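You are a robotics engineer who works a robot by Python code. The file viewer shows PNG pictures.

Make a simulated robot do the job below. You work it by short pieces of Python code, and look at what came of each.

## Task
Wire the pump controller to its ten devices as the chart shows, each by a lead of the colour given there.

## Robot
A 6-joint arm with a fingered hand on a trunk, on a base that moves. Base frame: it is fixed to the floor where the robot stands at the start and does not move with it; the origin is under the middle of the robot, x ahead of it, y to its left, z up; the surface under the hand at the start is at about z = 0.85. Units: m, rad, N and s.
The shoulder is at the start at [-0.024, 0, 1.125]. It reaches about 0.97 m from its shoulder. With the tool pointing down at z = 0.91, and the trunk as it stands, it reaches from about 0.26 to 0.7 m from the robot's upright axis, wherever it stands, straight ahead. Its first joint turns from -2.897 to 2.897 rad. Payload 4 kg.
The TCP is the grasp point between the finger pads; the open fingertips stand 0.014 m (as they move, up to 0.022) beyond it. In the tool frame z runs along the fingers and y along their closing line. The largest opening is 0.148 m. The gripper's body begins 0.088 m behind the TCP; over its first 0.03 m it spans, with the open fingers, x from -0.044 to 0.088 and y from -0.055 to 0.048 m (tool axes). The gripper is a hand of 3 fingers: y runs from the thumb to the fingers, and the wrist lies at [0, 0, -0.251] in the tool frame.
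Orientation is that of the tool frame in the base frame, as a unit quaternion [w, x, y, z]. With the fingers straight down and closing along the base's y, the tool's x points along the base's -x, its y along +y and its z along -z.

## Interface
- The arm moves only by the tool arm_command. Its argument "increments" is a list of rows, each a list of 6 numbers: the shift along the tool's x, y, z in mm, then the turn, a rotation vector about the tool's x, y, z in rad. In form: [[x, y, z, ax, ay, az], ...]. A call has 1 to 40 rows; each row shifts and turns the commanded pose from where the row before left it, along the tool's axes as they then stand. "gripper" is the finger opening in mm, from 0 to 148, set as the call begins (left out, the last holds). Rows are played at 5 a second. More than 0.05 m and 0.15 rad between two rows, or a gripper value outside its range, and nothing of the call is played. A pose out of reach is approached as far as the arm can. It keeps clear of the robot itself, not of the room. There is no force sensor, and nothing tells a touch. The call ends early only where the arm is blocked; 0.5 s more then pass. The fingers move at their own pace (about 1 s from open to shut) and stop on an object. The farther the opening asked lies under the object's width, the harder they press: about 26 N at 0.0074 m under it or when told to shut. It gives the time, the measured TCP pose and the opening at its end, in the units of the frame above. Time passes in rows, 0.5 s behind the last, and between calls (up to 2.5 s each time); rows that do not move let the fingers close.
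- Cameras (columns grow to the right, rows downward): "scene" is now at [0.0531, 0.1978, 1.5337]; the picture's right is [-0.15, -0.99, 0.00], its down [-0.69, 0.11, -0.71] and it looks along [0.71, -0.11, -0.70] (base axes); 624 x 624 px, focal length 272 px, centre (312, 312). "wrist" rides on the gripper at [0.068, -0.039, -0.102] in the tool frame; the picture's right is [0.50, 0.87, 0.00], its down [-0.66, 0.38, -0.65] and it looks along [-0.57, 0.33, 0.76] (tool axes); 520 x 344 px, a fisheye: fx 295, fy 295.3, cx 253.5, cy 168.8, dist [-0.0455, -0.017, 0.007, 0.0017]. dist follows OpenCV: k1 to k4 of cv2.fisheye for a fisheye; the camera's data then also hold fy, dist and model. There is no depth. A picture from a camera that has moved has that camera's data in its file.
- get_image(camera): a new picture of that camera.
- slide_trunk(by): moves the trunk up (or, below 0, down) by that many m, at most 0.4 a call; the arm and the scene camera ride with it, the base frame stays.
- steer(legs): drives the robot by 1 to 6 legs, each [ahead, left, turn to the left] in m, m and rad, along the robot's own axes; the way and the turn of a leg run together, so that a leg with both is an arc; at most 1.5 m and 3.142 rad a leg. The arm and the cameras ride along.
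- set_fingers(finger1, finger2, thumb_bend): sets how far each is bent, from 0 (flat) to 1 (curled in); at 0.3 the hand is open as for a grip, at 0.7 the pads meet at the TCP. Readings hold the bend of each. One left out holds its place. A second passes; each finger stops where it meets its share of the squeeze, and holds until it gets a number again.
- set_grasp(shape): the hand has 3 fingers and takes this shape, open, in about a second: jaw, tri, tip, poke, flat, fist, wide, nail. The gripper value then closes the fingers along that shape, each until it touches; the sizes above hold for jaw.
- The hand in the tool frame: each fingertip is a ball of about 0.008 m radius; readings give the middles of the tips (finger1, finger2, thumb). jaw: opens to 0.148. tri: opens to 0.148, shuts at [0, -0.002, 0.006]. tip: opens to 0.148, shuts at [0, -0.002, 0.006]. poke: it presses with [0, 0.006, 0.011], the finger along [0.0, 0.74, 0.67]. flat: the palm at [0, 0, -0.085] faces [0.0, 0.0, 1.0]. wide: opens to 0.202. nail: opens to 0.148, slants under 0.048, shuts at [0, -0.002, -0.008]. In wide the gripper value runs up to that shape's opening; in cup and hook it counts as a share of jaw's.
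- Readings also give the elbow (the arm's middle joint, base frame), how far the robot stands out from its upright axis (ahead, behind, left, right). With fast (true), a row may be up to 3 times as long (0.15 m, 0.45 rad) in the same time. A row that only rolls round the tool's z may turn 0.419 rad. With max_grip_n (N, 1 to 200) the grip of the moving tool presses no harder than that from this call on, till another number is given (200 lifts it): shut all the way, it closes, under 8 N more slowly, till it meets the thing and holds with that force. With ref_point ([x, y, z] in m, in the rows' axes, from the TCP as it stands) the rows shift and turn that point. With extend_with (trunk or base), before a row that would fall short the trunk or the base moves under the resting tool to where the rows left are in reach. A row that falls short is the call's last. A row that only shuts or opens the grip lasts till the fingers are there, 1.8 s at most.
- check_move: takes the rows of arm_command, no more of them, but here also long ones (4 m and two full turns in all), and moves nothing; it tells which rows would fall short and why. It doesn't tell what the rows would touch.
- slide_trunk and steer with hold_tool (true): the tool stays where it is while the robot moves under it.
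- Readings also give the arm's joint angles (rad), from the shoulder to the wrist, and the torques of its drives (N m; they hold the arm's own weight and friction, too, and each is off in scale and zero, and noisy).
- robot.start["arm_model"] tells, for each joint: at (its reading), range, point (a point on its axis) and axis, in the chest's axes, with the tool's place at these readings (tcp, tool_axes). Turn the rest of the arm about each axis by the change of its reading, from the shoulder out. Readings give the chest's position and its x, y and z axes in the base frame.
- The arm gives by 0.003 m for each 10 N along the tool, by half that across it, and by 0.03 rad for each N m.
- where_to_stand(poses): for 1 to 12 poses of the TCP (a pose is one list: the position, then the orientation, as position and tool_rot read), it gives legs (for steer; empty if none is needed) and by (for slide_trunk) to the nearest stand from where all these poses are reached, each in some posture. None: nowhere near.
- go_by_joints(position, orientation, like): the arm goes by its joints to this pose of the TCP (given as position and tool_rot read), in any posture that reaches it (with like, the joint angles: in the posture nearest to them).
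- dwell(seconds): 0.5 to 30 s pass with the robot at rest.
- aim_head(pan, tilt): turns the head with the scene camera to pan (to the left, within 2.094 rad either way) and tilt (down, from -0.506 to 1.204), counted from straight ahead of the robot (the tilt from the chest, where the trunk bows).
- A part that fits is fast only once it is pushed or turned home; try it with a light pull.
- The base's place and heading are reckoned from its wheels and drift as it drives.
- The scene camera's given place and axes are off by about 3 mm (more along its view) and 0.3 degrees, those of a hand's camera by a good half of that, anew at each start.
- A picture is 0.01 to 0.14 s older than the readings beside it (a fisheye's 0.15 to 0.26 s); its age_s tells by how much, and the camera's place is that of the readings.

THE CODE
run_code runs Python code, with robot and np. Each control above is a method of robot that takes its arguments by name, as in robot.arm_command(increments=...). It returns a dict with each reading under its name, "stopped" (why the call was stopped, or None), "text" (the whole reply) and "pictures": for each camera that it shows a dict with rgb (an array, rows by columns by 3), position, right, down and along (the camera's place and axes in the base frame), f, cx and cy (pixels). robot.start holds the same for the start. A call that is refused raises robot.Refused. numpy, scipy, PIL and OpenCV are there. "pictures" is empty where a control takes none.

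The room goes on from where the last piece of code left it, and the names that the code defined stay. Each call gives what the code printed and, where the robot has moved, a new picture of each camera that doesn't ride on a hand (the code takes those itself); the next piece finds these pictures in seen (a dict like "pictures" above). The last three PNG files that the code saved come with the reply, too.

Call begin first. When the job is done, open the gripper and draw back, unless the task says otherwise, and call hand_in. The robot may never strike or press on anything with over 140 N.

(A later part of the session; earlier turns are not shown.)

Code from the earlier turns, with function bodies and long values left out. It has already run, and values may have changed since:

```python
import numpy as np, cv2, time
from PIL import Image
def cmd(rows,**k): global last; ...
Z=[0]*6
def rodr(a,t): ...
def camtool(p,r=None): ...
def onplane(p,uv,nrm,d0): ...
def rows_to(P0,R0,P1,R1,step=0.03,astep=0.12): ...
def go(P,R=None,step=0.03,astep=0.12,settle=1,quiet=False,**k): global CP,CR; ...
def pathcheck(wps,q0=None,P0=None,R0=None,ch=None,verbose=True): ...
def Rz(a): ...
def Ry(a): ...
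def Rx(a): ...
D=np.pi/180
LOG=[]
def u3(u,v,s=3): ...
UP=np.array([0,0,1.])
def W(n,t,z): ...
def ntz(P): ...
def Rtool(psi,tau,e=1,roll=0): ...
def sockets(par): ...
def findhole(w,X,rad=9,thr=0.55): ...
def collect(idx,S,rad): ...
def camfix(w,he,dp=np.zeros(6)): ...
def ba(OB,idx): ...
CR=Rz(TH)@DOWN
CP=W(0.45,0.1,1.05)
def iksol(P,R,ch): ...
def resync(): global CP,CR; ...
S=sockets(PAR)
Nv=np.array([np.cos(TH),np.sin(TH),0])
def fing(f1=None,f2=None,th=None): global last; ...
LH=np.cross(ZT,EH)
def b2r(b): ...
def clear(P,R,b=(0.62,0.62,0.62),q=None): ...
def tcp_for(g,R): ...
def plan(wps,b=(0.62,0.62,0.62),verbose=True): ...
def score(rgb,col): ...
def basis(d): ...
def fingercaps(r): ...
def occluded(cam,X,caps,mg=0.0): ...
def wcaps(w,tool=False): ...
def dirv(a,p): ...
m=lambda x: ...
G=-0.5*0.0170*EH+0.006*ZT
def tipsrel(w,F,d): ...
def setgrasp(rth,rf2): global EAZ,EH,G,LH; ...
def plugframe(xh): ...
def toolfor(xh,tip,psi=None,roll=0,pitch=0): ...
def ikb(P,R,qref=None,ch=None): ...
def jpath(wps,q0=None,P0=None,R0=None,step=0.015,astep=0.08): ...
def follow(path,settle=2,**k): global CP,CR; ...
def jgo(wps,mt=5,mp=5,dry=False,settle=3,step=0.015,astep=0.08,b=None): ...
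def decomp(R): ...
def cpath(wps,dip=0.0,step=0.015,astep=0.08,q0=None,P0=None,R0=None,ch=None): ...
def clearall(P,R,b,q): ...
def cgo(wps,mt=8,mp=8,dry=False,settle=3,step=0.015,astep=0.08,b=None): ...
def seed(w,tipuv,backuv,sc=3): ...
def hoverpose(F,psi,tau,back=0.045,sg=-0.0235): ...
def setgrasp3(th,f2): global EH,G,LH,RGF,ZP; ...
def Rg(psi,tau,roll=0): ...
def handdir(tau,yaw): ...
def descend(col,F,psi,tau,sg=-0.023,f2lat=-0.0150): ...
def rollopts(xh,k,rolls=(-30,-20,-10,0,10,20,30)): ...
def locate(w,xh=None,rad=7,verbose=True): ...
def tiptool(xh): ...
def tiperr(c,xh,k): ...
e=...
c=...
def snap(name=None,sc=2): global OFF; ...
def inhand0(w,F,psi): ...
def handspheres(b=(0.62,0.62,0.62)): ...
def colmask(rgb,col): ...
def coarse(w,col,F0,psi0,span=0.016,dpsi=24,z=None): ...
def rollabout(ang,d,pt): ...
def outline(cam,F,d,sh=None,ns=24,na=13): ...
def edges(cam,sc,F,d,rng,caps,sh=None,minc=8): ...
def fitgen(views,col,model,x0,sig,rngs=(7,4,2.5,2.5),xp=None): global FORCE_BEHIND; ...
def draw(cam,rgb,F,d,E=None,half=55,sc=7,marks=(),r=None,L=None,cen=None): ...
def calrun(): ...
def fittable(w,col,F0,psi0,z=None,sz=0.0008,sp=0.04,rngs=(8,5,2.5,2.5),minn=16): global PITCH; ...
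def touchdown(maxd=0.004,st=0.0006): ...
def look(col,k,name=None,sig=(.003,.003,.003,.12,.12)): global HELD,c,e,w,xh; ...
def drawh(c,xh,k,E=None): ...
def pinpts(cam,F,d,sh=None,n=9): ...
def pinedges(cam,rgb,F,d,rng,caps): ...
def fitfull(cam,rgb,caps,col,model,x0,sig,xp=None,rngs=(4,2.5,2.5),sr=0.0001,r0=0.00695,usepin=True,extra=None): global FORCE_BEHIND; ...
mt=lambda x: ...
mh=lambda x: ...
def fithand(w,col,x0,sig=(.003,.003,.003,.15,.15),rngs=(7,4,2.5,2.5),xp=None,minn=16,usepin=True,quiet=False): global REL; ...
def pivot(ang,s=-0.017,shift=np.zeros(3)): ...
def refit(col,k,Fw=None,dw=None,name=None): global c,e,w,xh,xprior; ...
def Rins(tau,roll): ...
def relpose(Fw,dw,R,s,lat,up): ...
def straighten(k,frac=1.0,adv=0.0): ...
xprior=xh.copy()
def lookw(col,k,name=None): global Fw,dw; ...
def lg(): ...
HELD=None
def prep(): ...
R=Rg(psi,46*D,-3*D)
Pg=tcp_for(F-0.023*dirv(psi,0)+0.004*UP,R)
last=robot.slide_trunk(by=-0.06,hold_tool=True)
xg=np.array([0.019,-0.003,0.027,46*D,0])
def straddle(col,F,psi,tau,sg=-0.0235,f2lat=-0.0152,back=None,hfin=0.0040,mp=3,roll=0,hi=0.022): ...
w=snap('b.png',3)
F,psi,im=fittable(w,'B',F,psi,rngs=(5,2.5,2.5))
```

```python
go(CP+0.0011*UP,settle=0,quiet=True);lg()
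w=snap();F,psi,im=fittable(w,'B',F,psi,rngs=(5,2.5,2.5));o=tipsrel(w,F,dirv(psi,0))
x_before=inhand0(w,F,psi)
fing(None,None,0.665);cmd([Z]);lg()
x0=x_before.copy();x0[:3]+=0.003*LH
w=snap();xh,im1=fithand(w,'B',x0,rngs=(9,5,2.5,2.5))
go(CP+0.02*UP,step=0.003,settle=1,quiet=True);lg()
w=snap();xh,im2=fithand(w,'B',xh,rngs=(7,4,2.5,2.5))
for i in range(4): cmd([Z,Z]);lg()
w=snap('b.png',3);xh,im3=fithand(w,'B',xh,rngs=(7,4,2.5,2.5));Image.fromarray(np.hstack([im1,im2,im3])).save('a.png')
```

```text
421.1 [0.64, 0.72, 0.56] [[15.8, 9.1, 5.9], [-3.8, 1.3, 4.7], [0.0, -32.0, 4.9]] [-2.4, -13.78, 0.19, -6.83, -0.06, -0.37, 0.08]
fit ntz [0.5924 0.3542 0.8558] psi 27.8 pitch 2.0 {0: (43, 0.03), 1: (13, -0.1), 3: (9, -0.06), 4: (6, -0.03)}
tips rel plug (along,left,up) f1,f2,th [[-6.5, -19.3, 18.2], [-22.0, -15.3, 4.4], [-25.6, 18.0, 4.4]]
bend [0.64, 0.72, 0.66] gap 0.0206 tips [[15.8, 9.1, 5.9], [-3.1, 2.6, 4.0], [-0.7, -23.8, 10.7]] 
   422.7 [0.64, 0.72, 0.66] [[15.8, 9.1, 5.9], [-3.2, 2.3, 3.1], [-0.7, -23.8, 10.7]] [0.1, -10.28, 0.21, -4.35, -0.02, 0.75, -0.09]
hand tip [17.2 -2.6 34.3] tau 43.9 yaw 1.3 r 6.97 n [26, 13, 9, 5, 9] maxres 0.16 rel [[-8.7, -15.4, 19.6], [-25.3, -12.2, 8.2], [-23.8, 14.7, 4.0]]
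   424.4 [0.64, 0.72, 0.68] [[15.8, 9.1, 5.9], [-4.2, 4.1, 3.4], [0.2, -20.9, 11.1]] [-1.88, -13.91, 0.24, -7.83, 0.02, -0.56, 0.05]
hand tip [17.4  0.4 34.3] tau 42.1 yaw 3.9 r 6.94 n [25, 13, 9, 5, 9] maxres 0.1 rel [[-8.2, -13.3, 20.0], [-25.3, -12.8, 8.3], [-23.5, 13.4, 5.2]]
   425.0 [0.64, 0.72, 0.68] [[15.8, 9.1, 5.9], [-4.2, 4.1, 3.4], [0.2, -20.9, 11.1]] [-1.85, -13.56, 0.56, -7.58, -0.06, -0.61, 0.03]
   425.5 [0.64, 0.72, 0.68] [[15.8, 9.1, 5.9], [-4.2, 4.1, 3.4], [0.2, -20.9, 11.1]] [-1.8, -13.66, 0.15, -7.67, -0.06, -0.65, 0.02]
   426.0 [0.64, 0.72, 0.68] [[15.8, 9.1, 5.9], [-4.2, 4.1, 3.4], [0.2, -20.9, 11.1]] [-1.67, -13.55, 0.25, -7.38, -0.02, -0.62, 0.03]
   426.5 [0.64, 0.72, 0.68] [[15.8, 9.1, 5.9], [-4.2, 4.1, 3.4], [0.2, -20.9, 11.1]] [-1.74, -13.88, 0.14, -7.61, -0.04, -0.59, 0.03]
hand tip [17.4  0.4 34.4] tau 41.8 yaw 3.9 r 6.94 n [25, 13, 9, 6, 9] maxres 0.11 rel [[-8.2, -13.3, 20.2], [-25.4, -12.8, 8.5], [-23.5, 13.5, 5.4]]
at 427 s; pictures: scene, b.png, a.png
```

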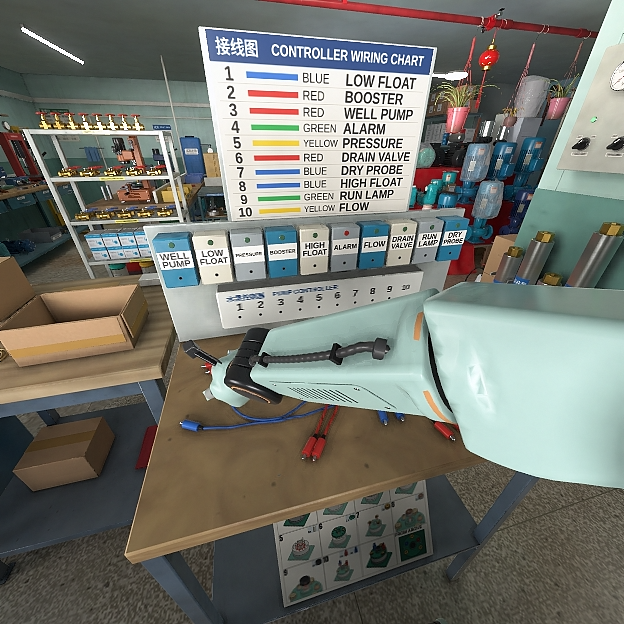

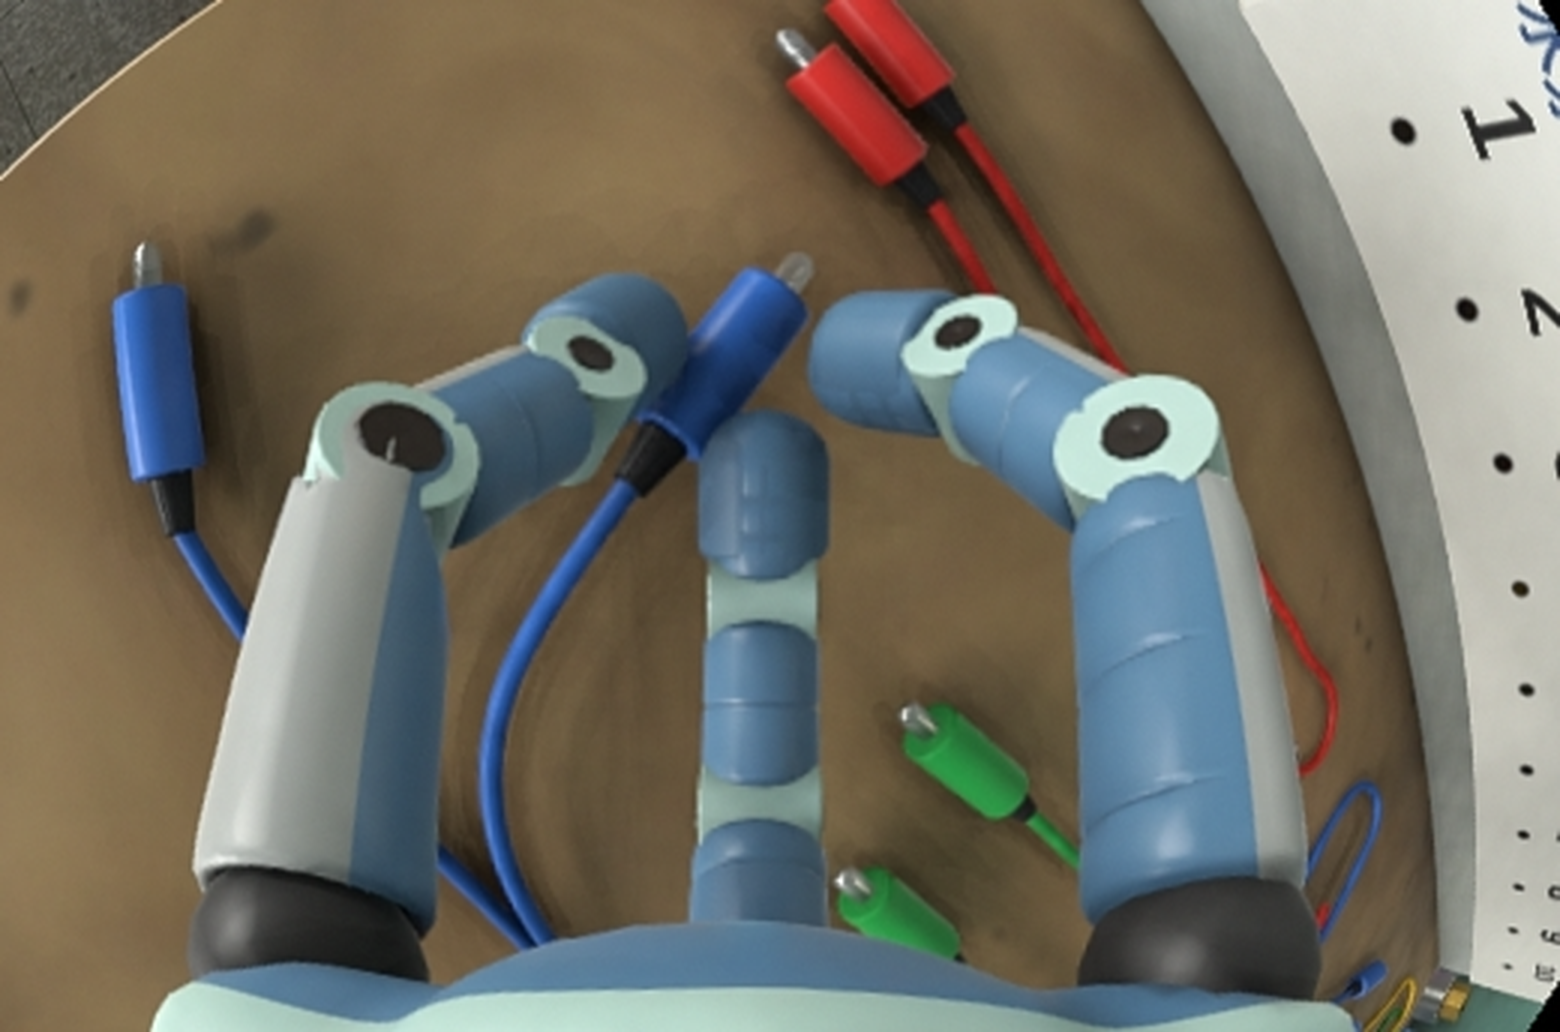

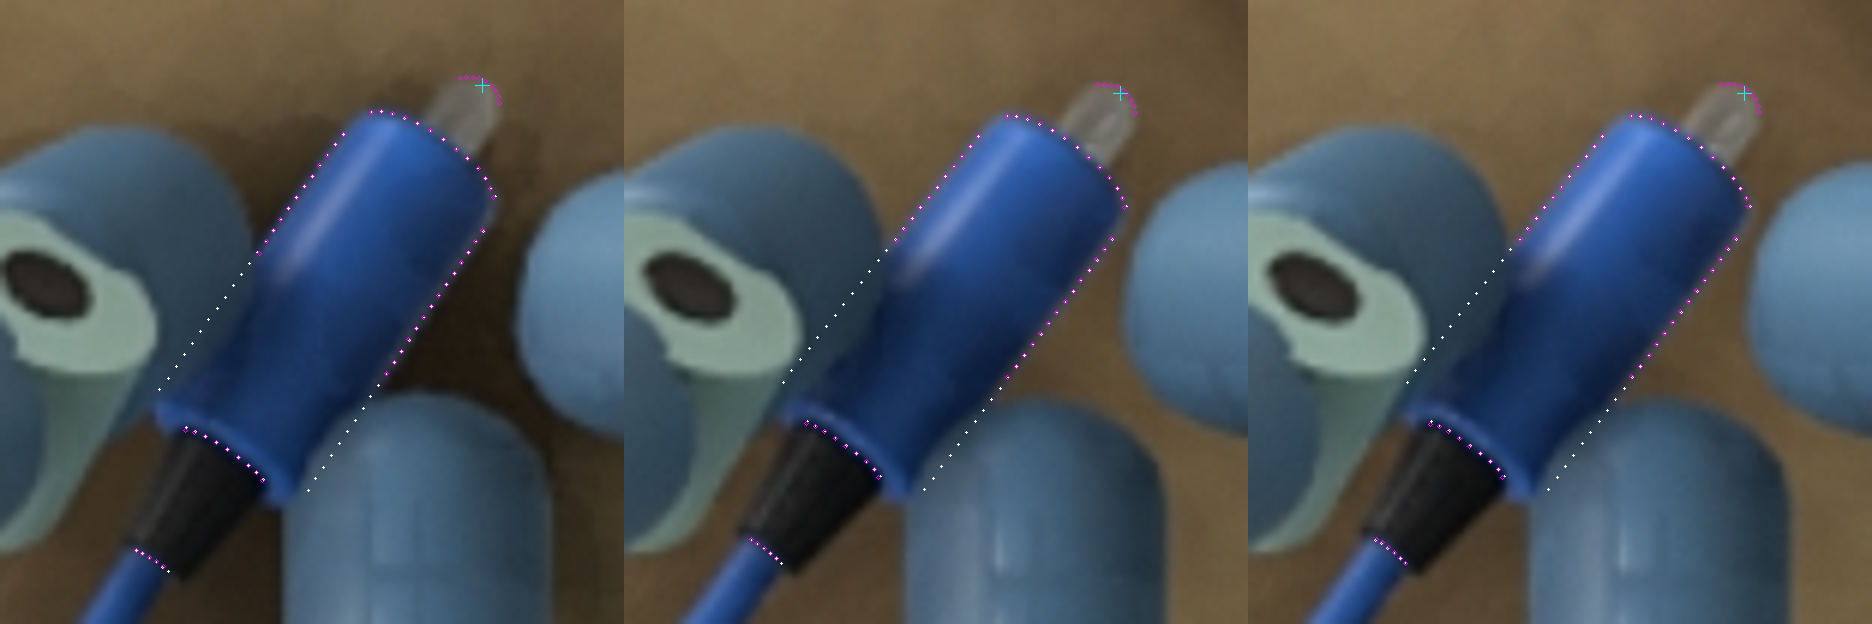

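```python
def approach(col,k,roll,pitch=0,lift=True):
    global HELD,xprior,xh
    HELD=xh;xprior=xh.copy();ims=[]
    P,R=toolfor(xh,S[k]-0.028*Nv,roll=roll,pitch=pitch)
    wps=[(CP+UP*max(0,min(0.05,P[2]-CP[2])),CR)] if lift else []
    cgo(wps+[(P,R)],mt=3,mp=6,settle=2,step=0.012,astep=0.06);lg()
    ims.append(look(col,k));xprior=xh.copy()
    go(*toolfor(xh,S[k]-0.013*Nv-(c['P']-CP),roll=roll,pitch=pitch),step=0.006,astep=0.04,settle=2,quiet=True);ims.append(look(col,k))
    return ims
def align(col,k,n=-0.003,tol=0.0005,it=4,bias=np.zeros(2)):
    ims=[]
    for i in range(it):
        dv=-W(e[0]-n,e[1]-bias[0],e[2]-bias[1])
        go(CP+dv*(1 if i==0 else 0.9),step=0.003,settle=2,quiet=True);ims.append(look(col,k))
        if np.abs(e[1:]-bias).max()<tol and abs(e[0]-n)<0.0015: break
    return ims
ROLL=-10*D
ims=approach('B',0,ROLL)+align('B',0);lg();print(clear(c['P']+0.0123*Nv,c['R'],last['bend']))
Image.fromarray(np.hstack(ims[-3:])).save('a.png');w=snap('b.png',3)
```

```text
cgo True 15 rows dip 0 err 0.0000 jump 0.06 table 28.5 dip panel 28.0 plug j6 0.26..0.70 qend [-0.48  0.19  0.    1.43 -0.57  0.7   2.  ]
at ntz [0.6739 0.296  0.9473] err [-0.3  0.4 -1.7] [ 3.6 -2.4  3.3] j [-0.48, 0.187, 0.0, 1.428, -0.569, 0.7, 1.997]
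   430.0 [0.64, 0.72, 0.68] [[15.8, 9.1, 5.9], [-4.2, 4.1, 3.4], [0.2, -20.9, 11.1]] [-2.63, -18.12, 0.3, -7.8, -0.26, -0.62, 0.04]
hand tip [19.5 -0.3 32.3] tau 36.3 yaw 2.5 r 6.89 n [26, 13, 9, 6, 9] maxres 0.14 rel [[-6.8, -13.6, 18.9], [-25.0, -12.7, 8.9], [-22.9, 13.5, 5.5]]
holes [0] shift [ 0.4  1.  -0. ] res 0.02
tip-socket (n,t,z) mm [-28.2   3.2   1.5] axis yaw 2.5 pitch 5.1
   tq [-2.63, -18.12, 0.3, -7.8, -0.26, -0.62, 0.04] tool-cmd [-0.3  1.9 -1.2]
hand tip [21.  -1.2 30.9] tau 33.4 yaw 1.0 r 6.89 n [26, 13, 9, 5] maxres 0.18 rel [[-6.4, -14.0, 17.6], [-25.1, -12.7, 8.6], [-22.4, 13.5, 5.1]]
holes [0] shift [0.5 0.3 0.1] res 0.02
tip-socket (n,t,z) mm [-12.5   0.8   2.8] axis yaw 2.4 pitch 2.5
   tq [-2.18, -18.98, 0.31, -7.98, -0.26, -0.66, 0.08] tool-cmd [ 0.3  1.2 -0.2]
hand tip [21.3 -1.2 30.6] tau 32.3 yaw 0.7 r 6.88 n [26, 13, 6, 6] maxres 0.27 rel [[-6.2, -14.0, 17.6], [-25.0, -12.6, 8.9], [-22.3, 13.5, 5.3]]
holes [0, 14] shift [0.5 0.3 0.5] res 0.09
tip-socket (n,t,z) mm [-3.2  0.3  0.4] axis yaw 2.8 pitch 3.5
   tq [-2.31, -20.22, 0.35, -7.74, -0.2, -0.67, 0.09] tool-cmd [ 0.   1.4 -0.1]
   433.2 [0.64, 0.72, 0.68] [[15.8, 9.1, 5.9], [-4.2, 4.1, 3.4], [0.2, -20.9, 11.1]] [-2.31, -20.22, 0.35, -7.74, -0.2, -0.67, 0.09]
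(np.float64(85.0), 'dip', np.float64(-7.3), 'dip')
at 434 s; pictures: scene, a.png, b.png
```

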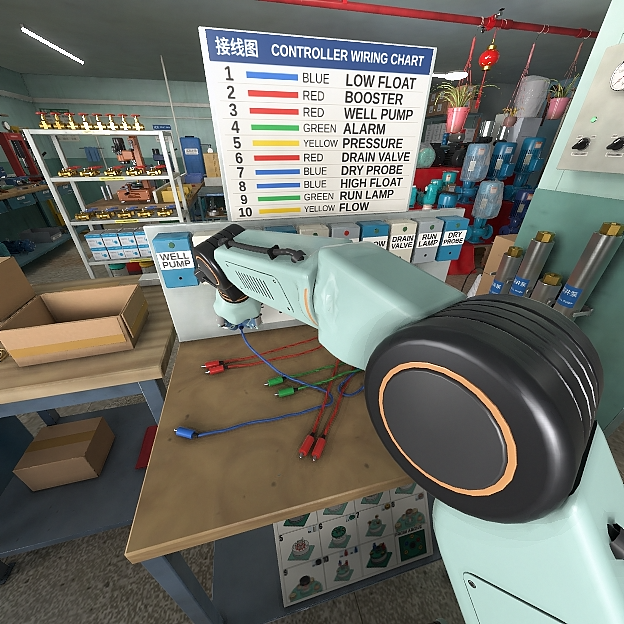

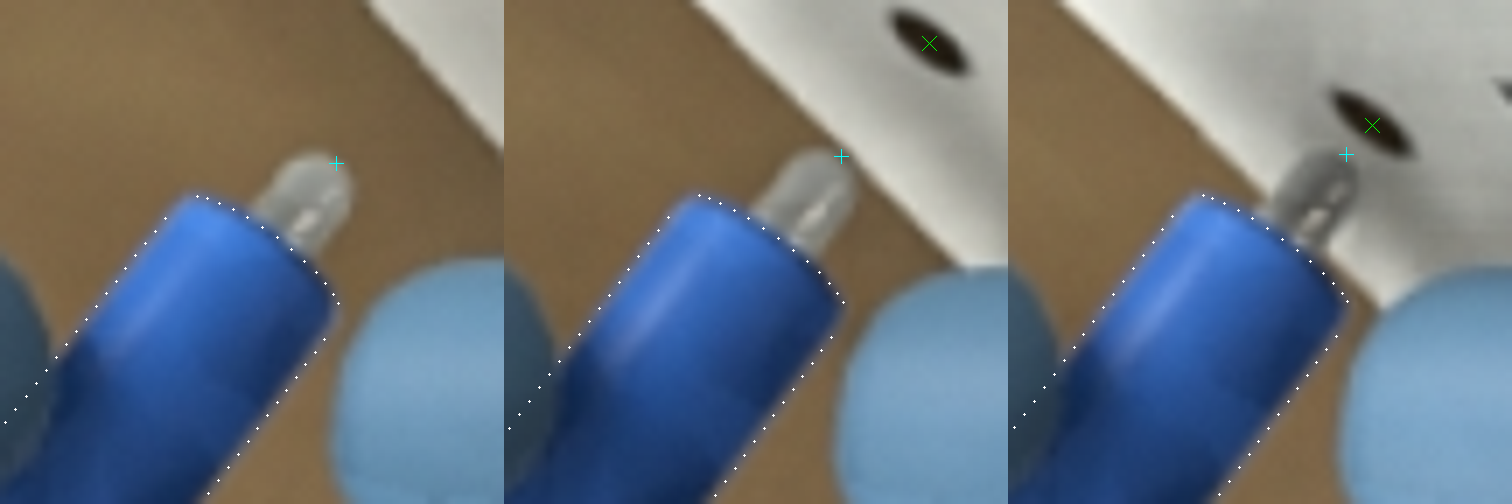

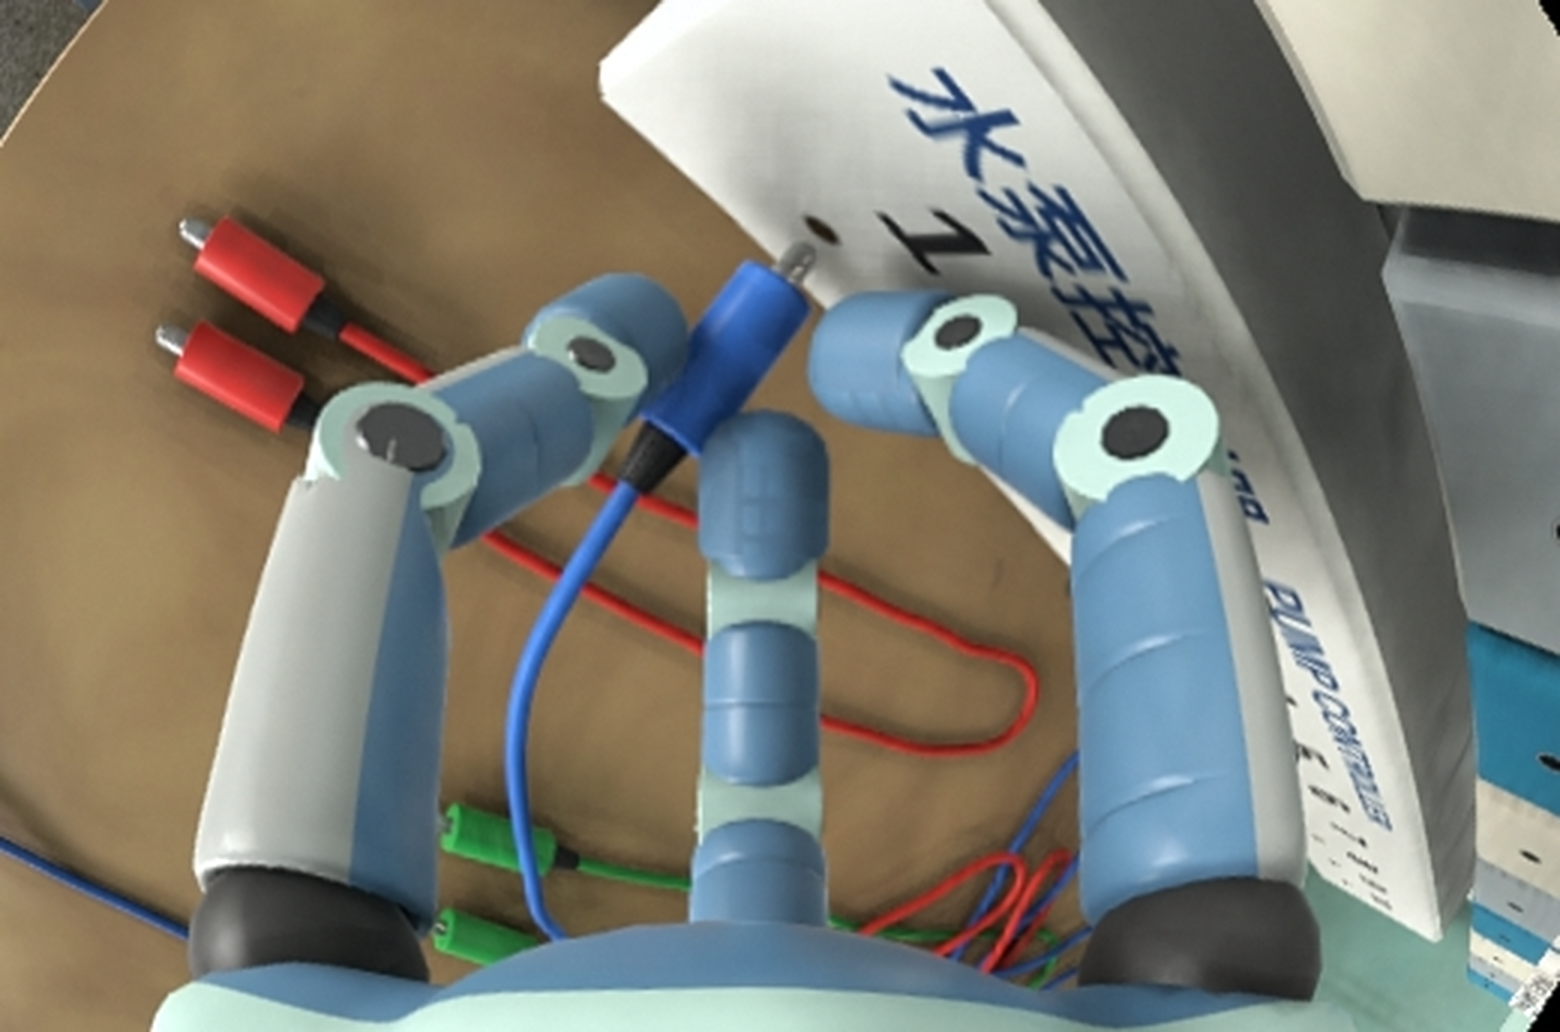

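```python
def pivot(ang,shift=np.zeros(3),settle=1):
    d=handdir(xh[3],xh[4]);ft=np.array(last['fingertips']);m_=ft[1:].mean(0);a=xh[:3]+((m_-xh[:3])@d)*d
    pt=CP+CR@((a+m_)/2);ax=CR@(LH-(LH@d)*d);ax/=np.linalg.norm(ax)
    sg=np.sign(np.cross(ax,CR[:,2])@Nv)
    P,R=rollabout(sg*ang,ax,pt);go(P+shift,R,astep=0.035,settle=settle,quiet=True)
def room(): return clear(c['P'],c['R'],last['bend'])[2:]
xprior=xh.copy()
go(CP-W(e[0]-0.0018,e[1],e[2]),step=0.002,settle=1,quiet=True);ims=[look('B',0)];lg();print(room())
for i in range(2):
    pivot(4*D,0.0008*Nv);xprior=xh.copy();ims.append(look('B',0));lg();print(room())
Image.fromarray(np.hstack(ims[-3:])).save('a.png');w=snap('b.png',3)
```

```text
hand tip [21.1 -1.8 29.8] tau 31.1 yaw 0.6 r 6.92 n [25, 13, 7, 6] maxres 0.04 rel [[-5.2, -14.4, 17.3], [-24.2, -12.9, 9.1], [-21.5, 13.2, 5.4]]
holes [14] shift [0.4 0.1 0.1] res 0.01
tip-socket (n,t,z) mm [ 0.6 -0.2  0.7] axis yaw 3.2 pitch 4.6
   tq [-1.58, -19.84, 0.26, -8.26, -0.3, -0.92, 0.04] tool-cmd [-0.4  0.7  0.2]
   434.5 [0.64, 0.72, 0.68] [[15.8, 9.1, 5.9], [-4.2, 4.1, 3.4], [0.2, -20.9, 11.1]] [-1.58, -19.84, 0.26, -8.26, -0.3, -0.92, 0.04]
(np.float64(0.5), 'dip')
hand tip [19.  -2.4 30.7] tau 32.0 yaw -0.1 r 6.91 n [21, 13, 7, 5] maxres 0.05 rel [[-4.3, -14.6, 19.0], [-23.0, -11.8, 10.5], [-20.5, 12.3, 6.8]]
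holes [14] shift [1.3 0.1 1. ] res 0.06
tip-socket (n,t,z) mm [1.9 0.2 2. ] axis yaw 4.2 pitch 7.7
   tq [-1.69, -19.84, 0.31, -8.3, -0.31, -0.75, 0.05] tool-cmd [1.1 0.8 1.2]
   435.7 [0.64, 0.72, 0.68] [[15.8, 9.1, 5.9], [-3.9, 3.0, 3.5], [-0.3, -20.1, 10.7]] [-1.69, -19.84, 0.31, -8.3, -0.31, -0.75, 0.05]
(np.float64(0.6), 'dip')
hand tip [19.  -2.4 30.7] tau 32.0 yaw -0.1 r 6.92 n [] maxres 0 rel [[-4.3, -14.6, 19.0], [-23.3, -11.2, 10.3], [-20.4, 10.0, 7.9]]
Traceback (most recent call last):
  File "code89", line 10, in <module>
    pivot(4*D,0.0008*Nv);xprior=xh.copy();ims.append(look('B',0));lg();print(room())
                                                     ~~~~^^^^^^^
  File "code62", line 5, in look
    w=snap(name,3);xh,im=fithand(w,col,xh,sig=sig,xp=xprior,rngs=(5,2.5,2.5));HELD=xh;c,ks=locate(w,xh);e=tiperr(c,xh,k);print('   tq',last['joint torques'],'tool-cmd',np.round(ntz(c['P']-CP)*1000,1));return drawh(c,xh,k)
                         ~~~~~~~^^^^^^^^^^^^^^^^^^^^^^^^^^^^^^^^^^^^^^^^^^^^^
  File "code64", line 9, in fithand
    Image.fromarray(im).save('a.png');Image.fromarray(w['rgb']).resize((1560,1032),Image.LANCZOS).save('b.png');raise RuntimeError('plug not seen in hand')
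                                                                                                                ^^^^^^^^^^^^^^^^^^^^^^^^^^^^^^^^^^^^^^^^^^^
RuntimeError: plug not seen in hand
at 437 s; pictures: scene, a.png, b.png
```

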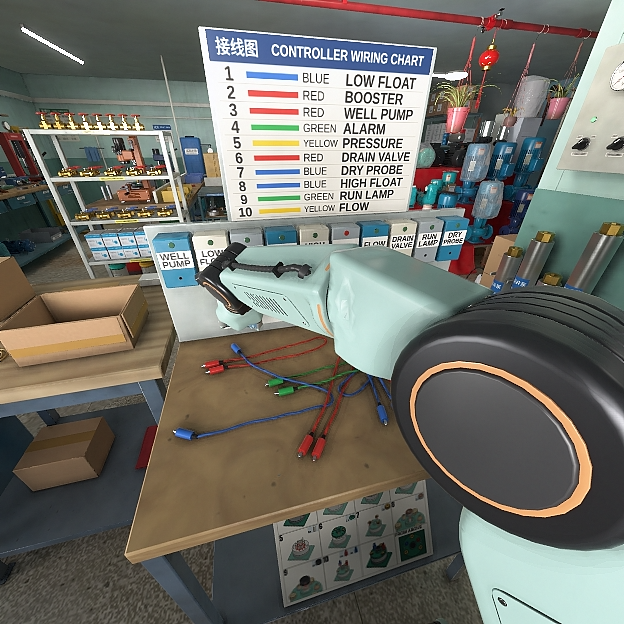

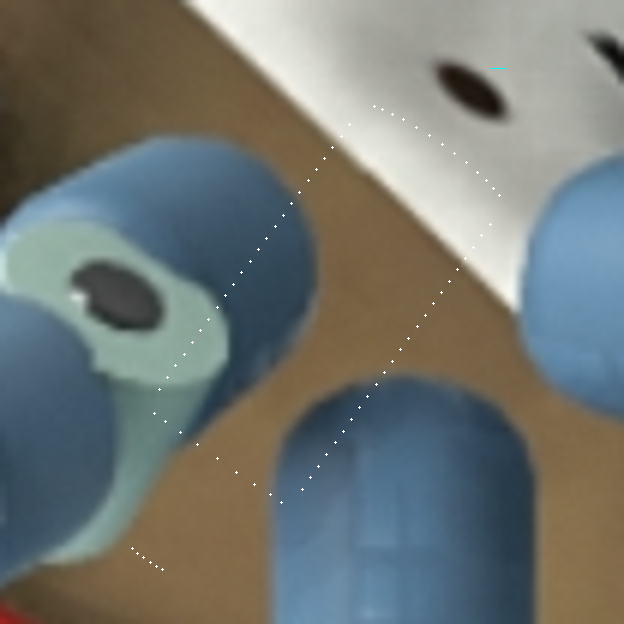

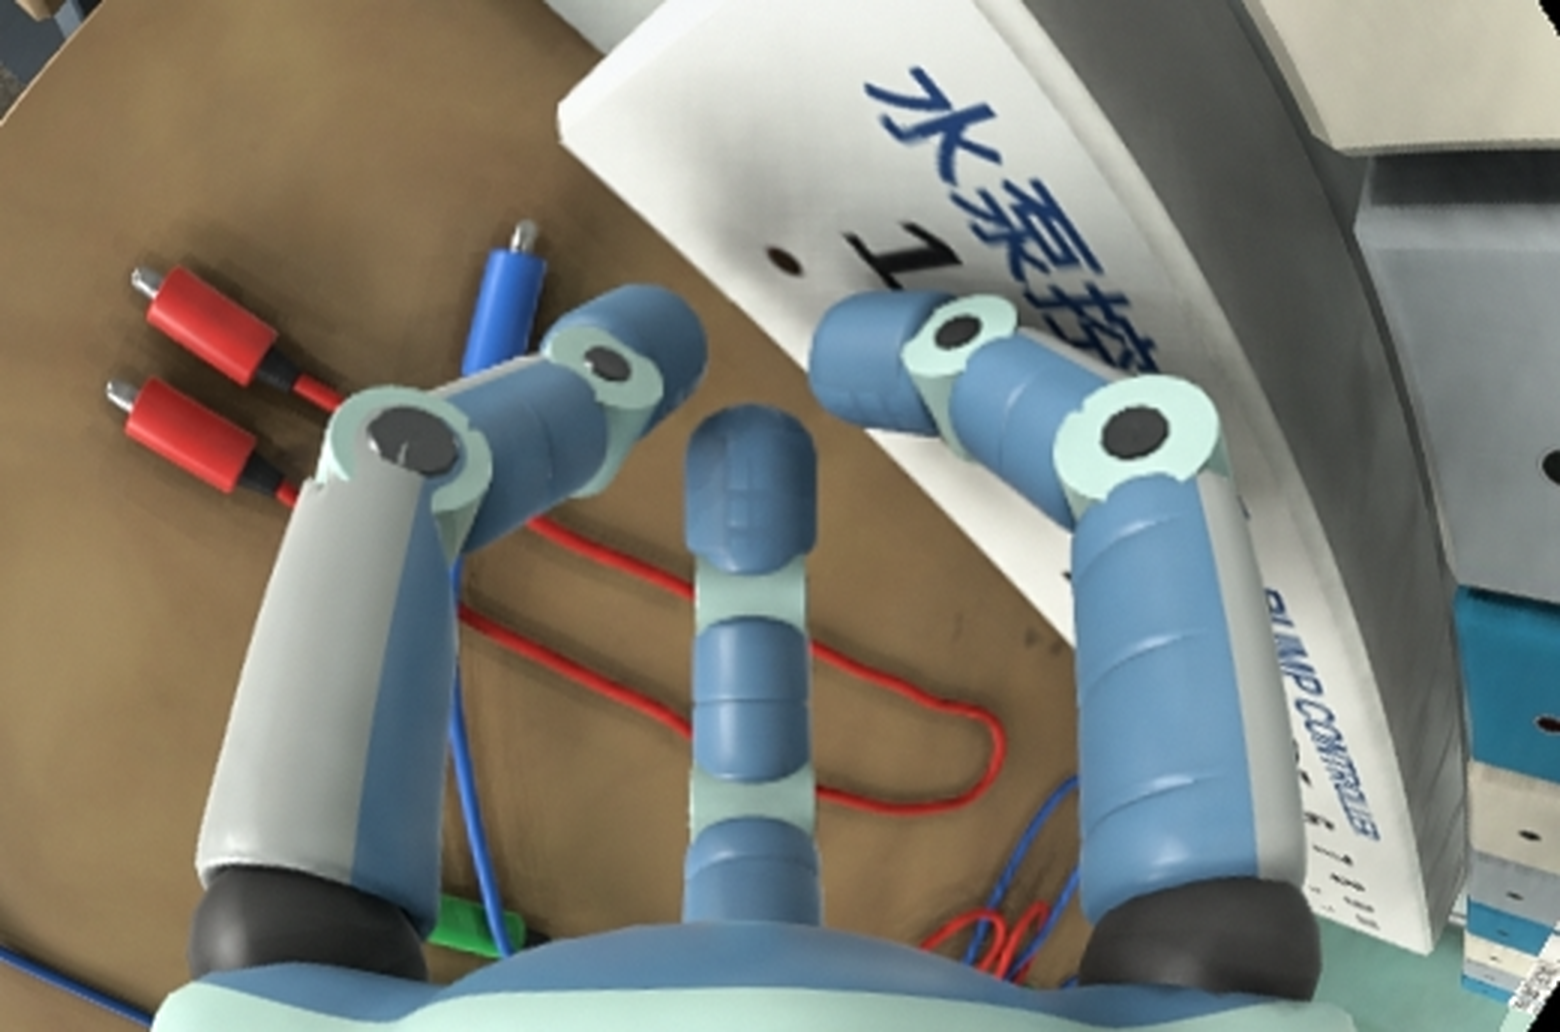

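```python
HELD=None;lg()
go(CP-0.03*Nv,settle=0,quiet=True)
prep()
w=snap();F,psi=seed(LOG[-2],(517,255),(492,370));print(ntz(F),psi/D)
P,R=hoverpose(F,psi,46*D,back=0.04)
cgo([(P,R)],mt=5,mp=5);w=snap('b.png',3)
F,psi=coarse(w,'B',F,psi);F,psi,im=fittable(w,'B',F,psi,sz=0.003,sp=0.1);Image.fromarray(im).save('a.png')
```

```text
436.4 [0.64, 0.72, 0.69] [[15.8, 9.1, 5.9], [-4.1, 2.4, 3.6], [0.0, -17.9, 9.6]] [-2.37, -18.98, 0.43, -8.16, -0.2, -0.57, -0.01]
bend [0.65, 0.66, 0.59] gap 0.0265 tips [[14.9, 9.1, 5.8], [-13.6, 7.6, 6.3], [0.2, -30.4, 6.2]] 
   440.1 [0.65, 0.72, 0.59] [[14.9, 9.1, 5.8], [-3.7, 2.7, 4.2], [0.2, -30.4, 6.2]] [-2.04, -17.57, 0.23, -8.28, -0.2, -0.57, 0.07]
len 0.027778778621504296
[0.7301 0.3276 0.856 ] 38.35466662411285
cgo True 19 rows dip 0.5 err 0.0000 jump 0.22 table 29.4 dip panel 6.1 pip j6 0.45..1.13 qend [-0.26  0.25  0.    1.51  0.55  0.45  0.72]
at ntz [0.6975 0.3089 0.8969] err [-1.2  0.4 -0.8] [-3.2  0.8  0.1] j [-0.262, 0.25, 0.0, 1.501, 0.536, 0.45, 0.73]
coarse 0.72 moved 4.0 mm
fit ntz [0.7281 0.3277 0.8563] psi 37.3 pitch 0.7 {0: (39, -0.0), 1: (13, 0.02), 3: (9, -0.13), 4: (6, -0.13)}
at 445 s; pictures: scene, b.png, a.png
```

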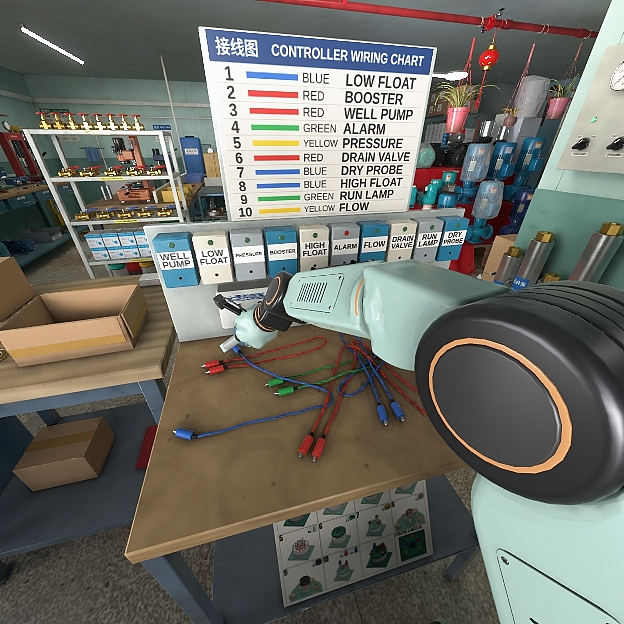

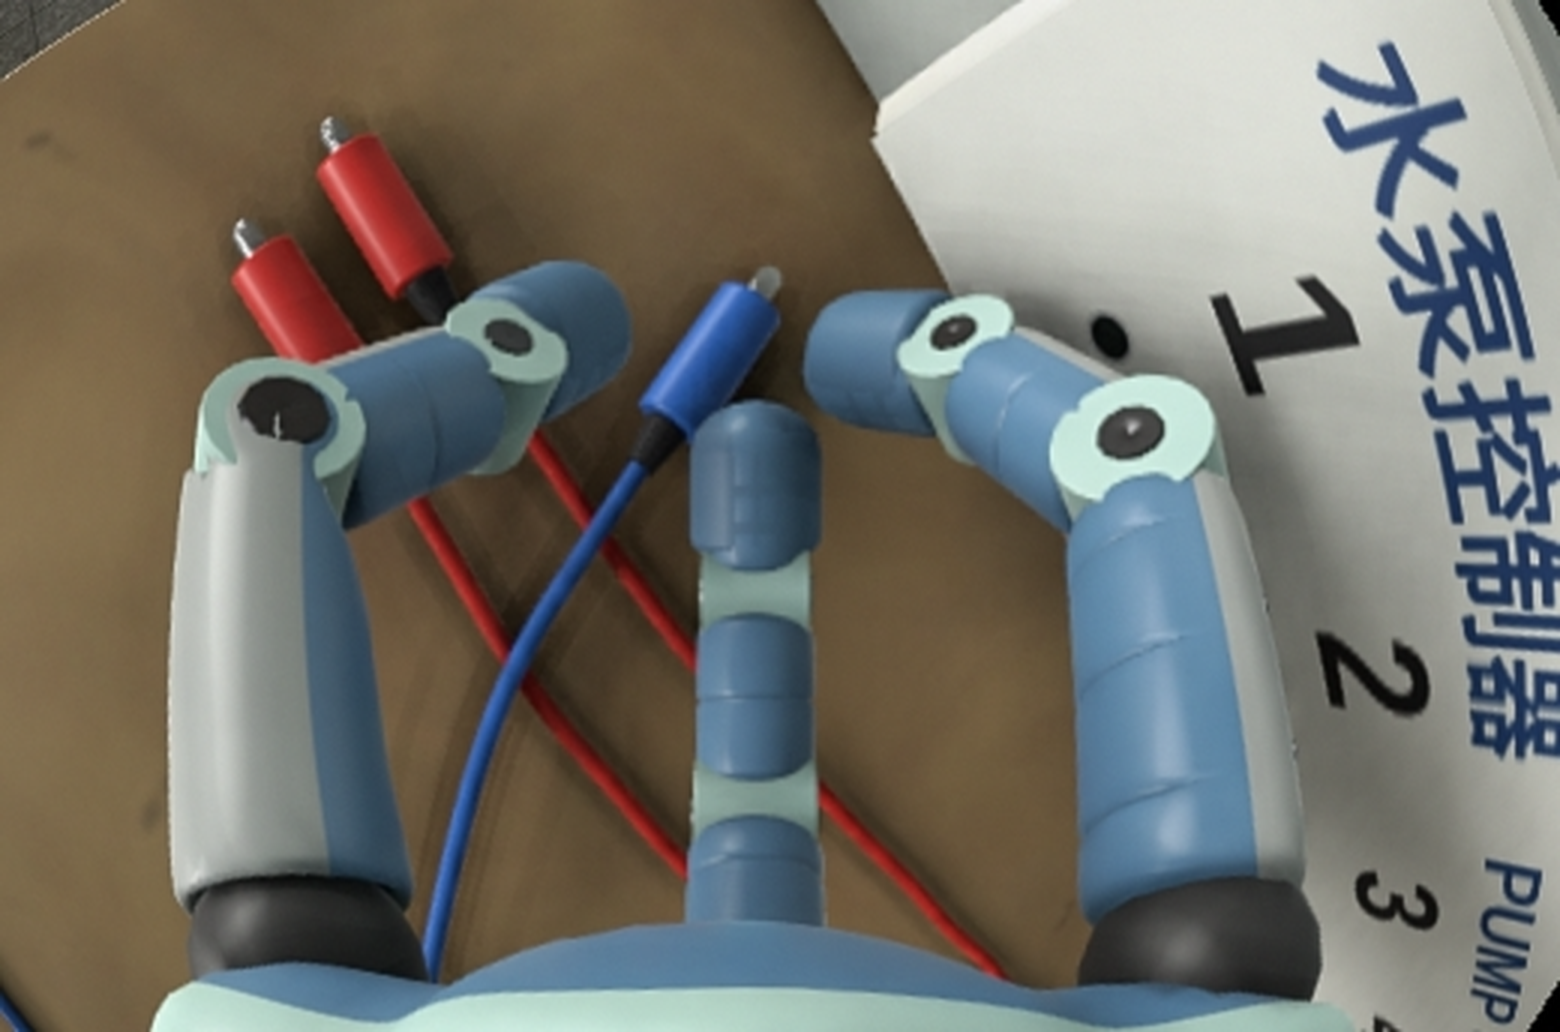

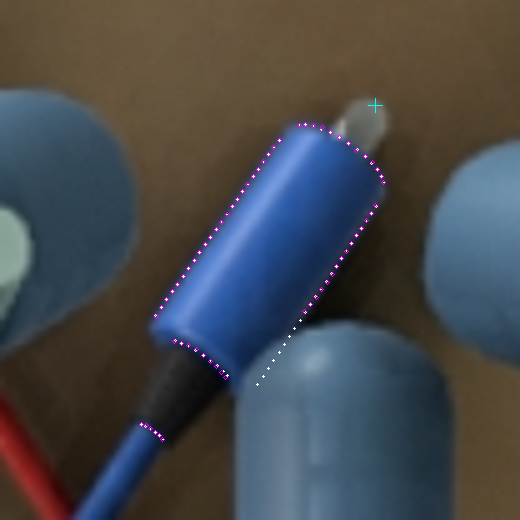

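```python
R=Rg(psi,48*D,1*D);f2=np.array(last['fingertips'][1]);d=dirv(psi,0);P=F-0.0225*d-0.0152*np.cross(UP,d)+0.005*UP-R@f2
print(clear(P,R,last['bend']),[ (n,np.round(ntz(P+R@c_),3).tolist(),r) for c_,r,n in handspheres(last['bend'])[:4]])
F,psi,o,ims=straddle('B',F,psi,48*D,sg=-0.0235,hfin=0.0058,roll=1*D,back=-0.008*Nv,mp=0)
w=snap('b.png',3);lg()
```

```text
(np.float64(-2.4), 'dip', np.float64(-5.4), 'dip') [('tip', [0.729, 0.307, 0.874], 0.008), ('dip', [0.732, 0.301, 0.892], 0.0105), ('pip', [0.724, 0.287, 0.922], 0.013), ('base', [0.683, 0.262, 0.954], 0.014)]
cgo True 2 rows dip 0 err 0.0000 jump 0.08 table 14.6 dip panel 3.5 dip j6 0.38..0.41 qend [-0.25  0.26  0.    1.55  0.7   0.38  0.58]
at ntz [0.7036 0.3057 0.8829] err [-0.4  0.4 -0.9] [-6.1  1.3  5.9] j [-0.248, 0.264, 0.0, 1.541, 0.686, 0.389, 0.588]
fit ntz [0.729  0.328  0.8561] psi 37.3 pitch 1.2 {0: (40, -0.01), 1: (13, -0.03), 3: (9, -0.08), 4: (5, -0.12)}
tips rel plug (along,left,up) f1,f2,th [[-14.7, -16.9, 26.5], [-27.7, -12.7, 13.3], [-29.7, 20.0, 14.2]]
fit ntz [0.7291 0.3287 0.8562] psi 37.5 pitch 1.0 {0: (38, -0.01), 1: (13, -0.04), 3: (9, -0.07), 4: (5, -0.06)}
tips rel plug (along,left,up) f1,f2,th [[-13.9, -15.9, 22.6], [-25.4, -13.1, 10.8], [-27.4, 19.7, 11.5]]
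fit ntz [0.7288 0.3282 0.8558] psi 37.6 pitch 1.7 {0: (36, -0.01), 1: (13, 0.03), 3: (9, -0.11), 4: (5, -0.12)}
tips rel plug (along,left,up) f1,f2,th [[-12.6, -18.1, 17.6], [-23.9, -15.3, 6.8], [-25.7, 17.5, 7.5]]
tq [2.05, -18.24, 0.4, -10.93, 0.48, -2.64, 0.28]
   449.5 [0.67, 0.72, 0.59] [[11.2, 7.3, 5.1], [-3.8, 2.1, 4.1], [0.2, -30.4, 6.2]] [2.05, -18.24, 0.4, -10.93, 0.48, -2.64, 0.28]
at 450 s; pictures: scene, b.png
```

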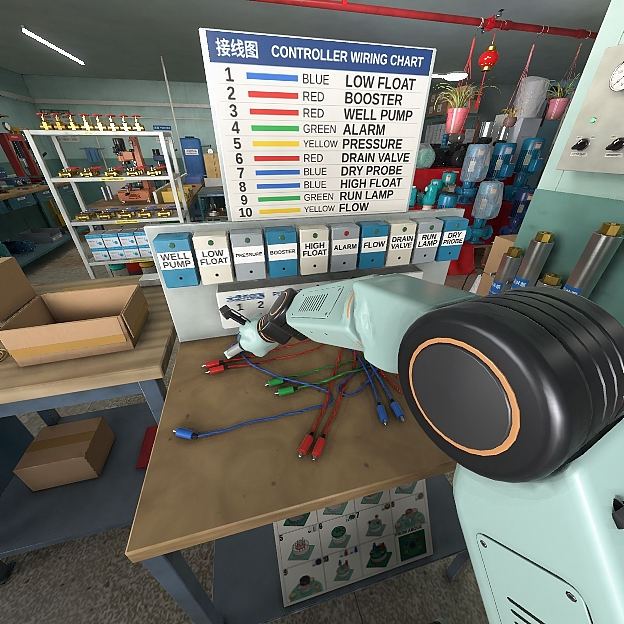

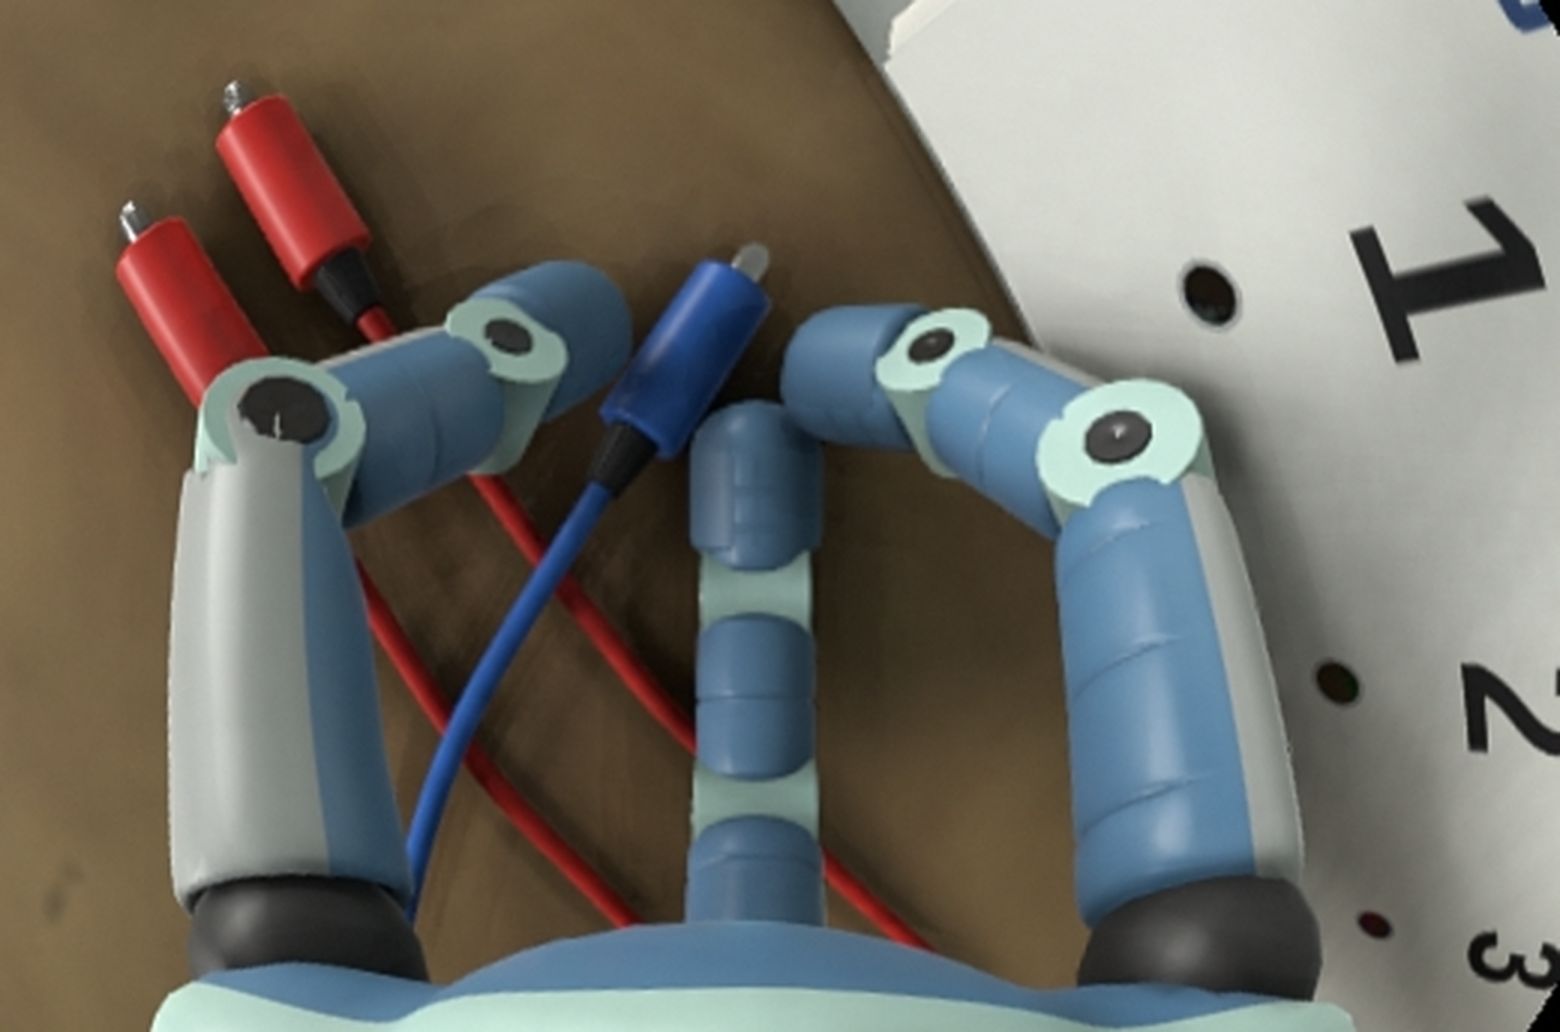

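```python
x_before=inhand0(w,F,psi)
fing(None,None,0.67)
go(CP-0.012*Nv+0.003*UP,step=0.004,settle=0,quiet=True);lg()
x0=x_before.copy();x0[:3]+=0.004*LH
w=snap('b.png',3);xh,im1=fithand(w,'B',x0,rngs=(9,5,2.5,2.5));Image.fromarray(im1).save('a.png')
```

```text
bend [0.69, 0.7, 0.67] gap 0.009 tips [[10.3, 6.2, 3.8], [-5.1, 6.2, 5.7], [-0.1, -16.4, 7.2]] 
   452.1 [0.64, 0.71, 0.66] [[16.7, 9.3, 6.2], [-5.1, 6.2, 5.7], [-0.4, -15.4, 6.2]] [-1.07, -19.18, 0.19, -7.62, 0.2, -0.35, 0.05]
hand tip [15.4 -3.  33.3] tau 42.8 yaw -7.0 r 6.97 n [16, 13, 8, 5, 9] maxres 0.11 rel [[-7.5, -13.1, 20.8], [-23.9, -11.3, 6.2], [-21.6, 10.5, 8.7]]
at 452 s; pictures: scene, b.png, a.png
```

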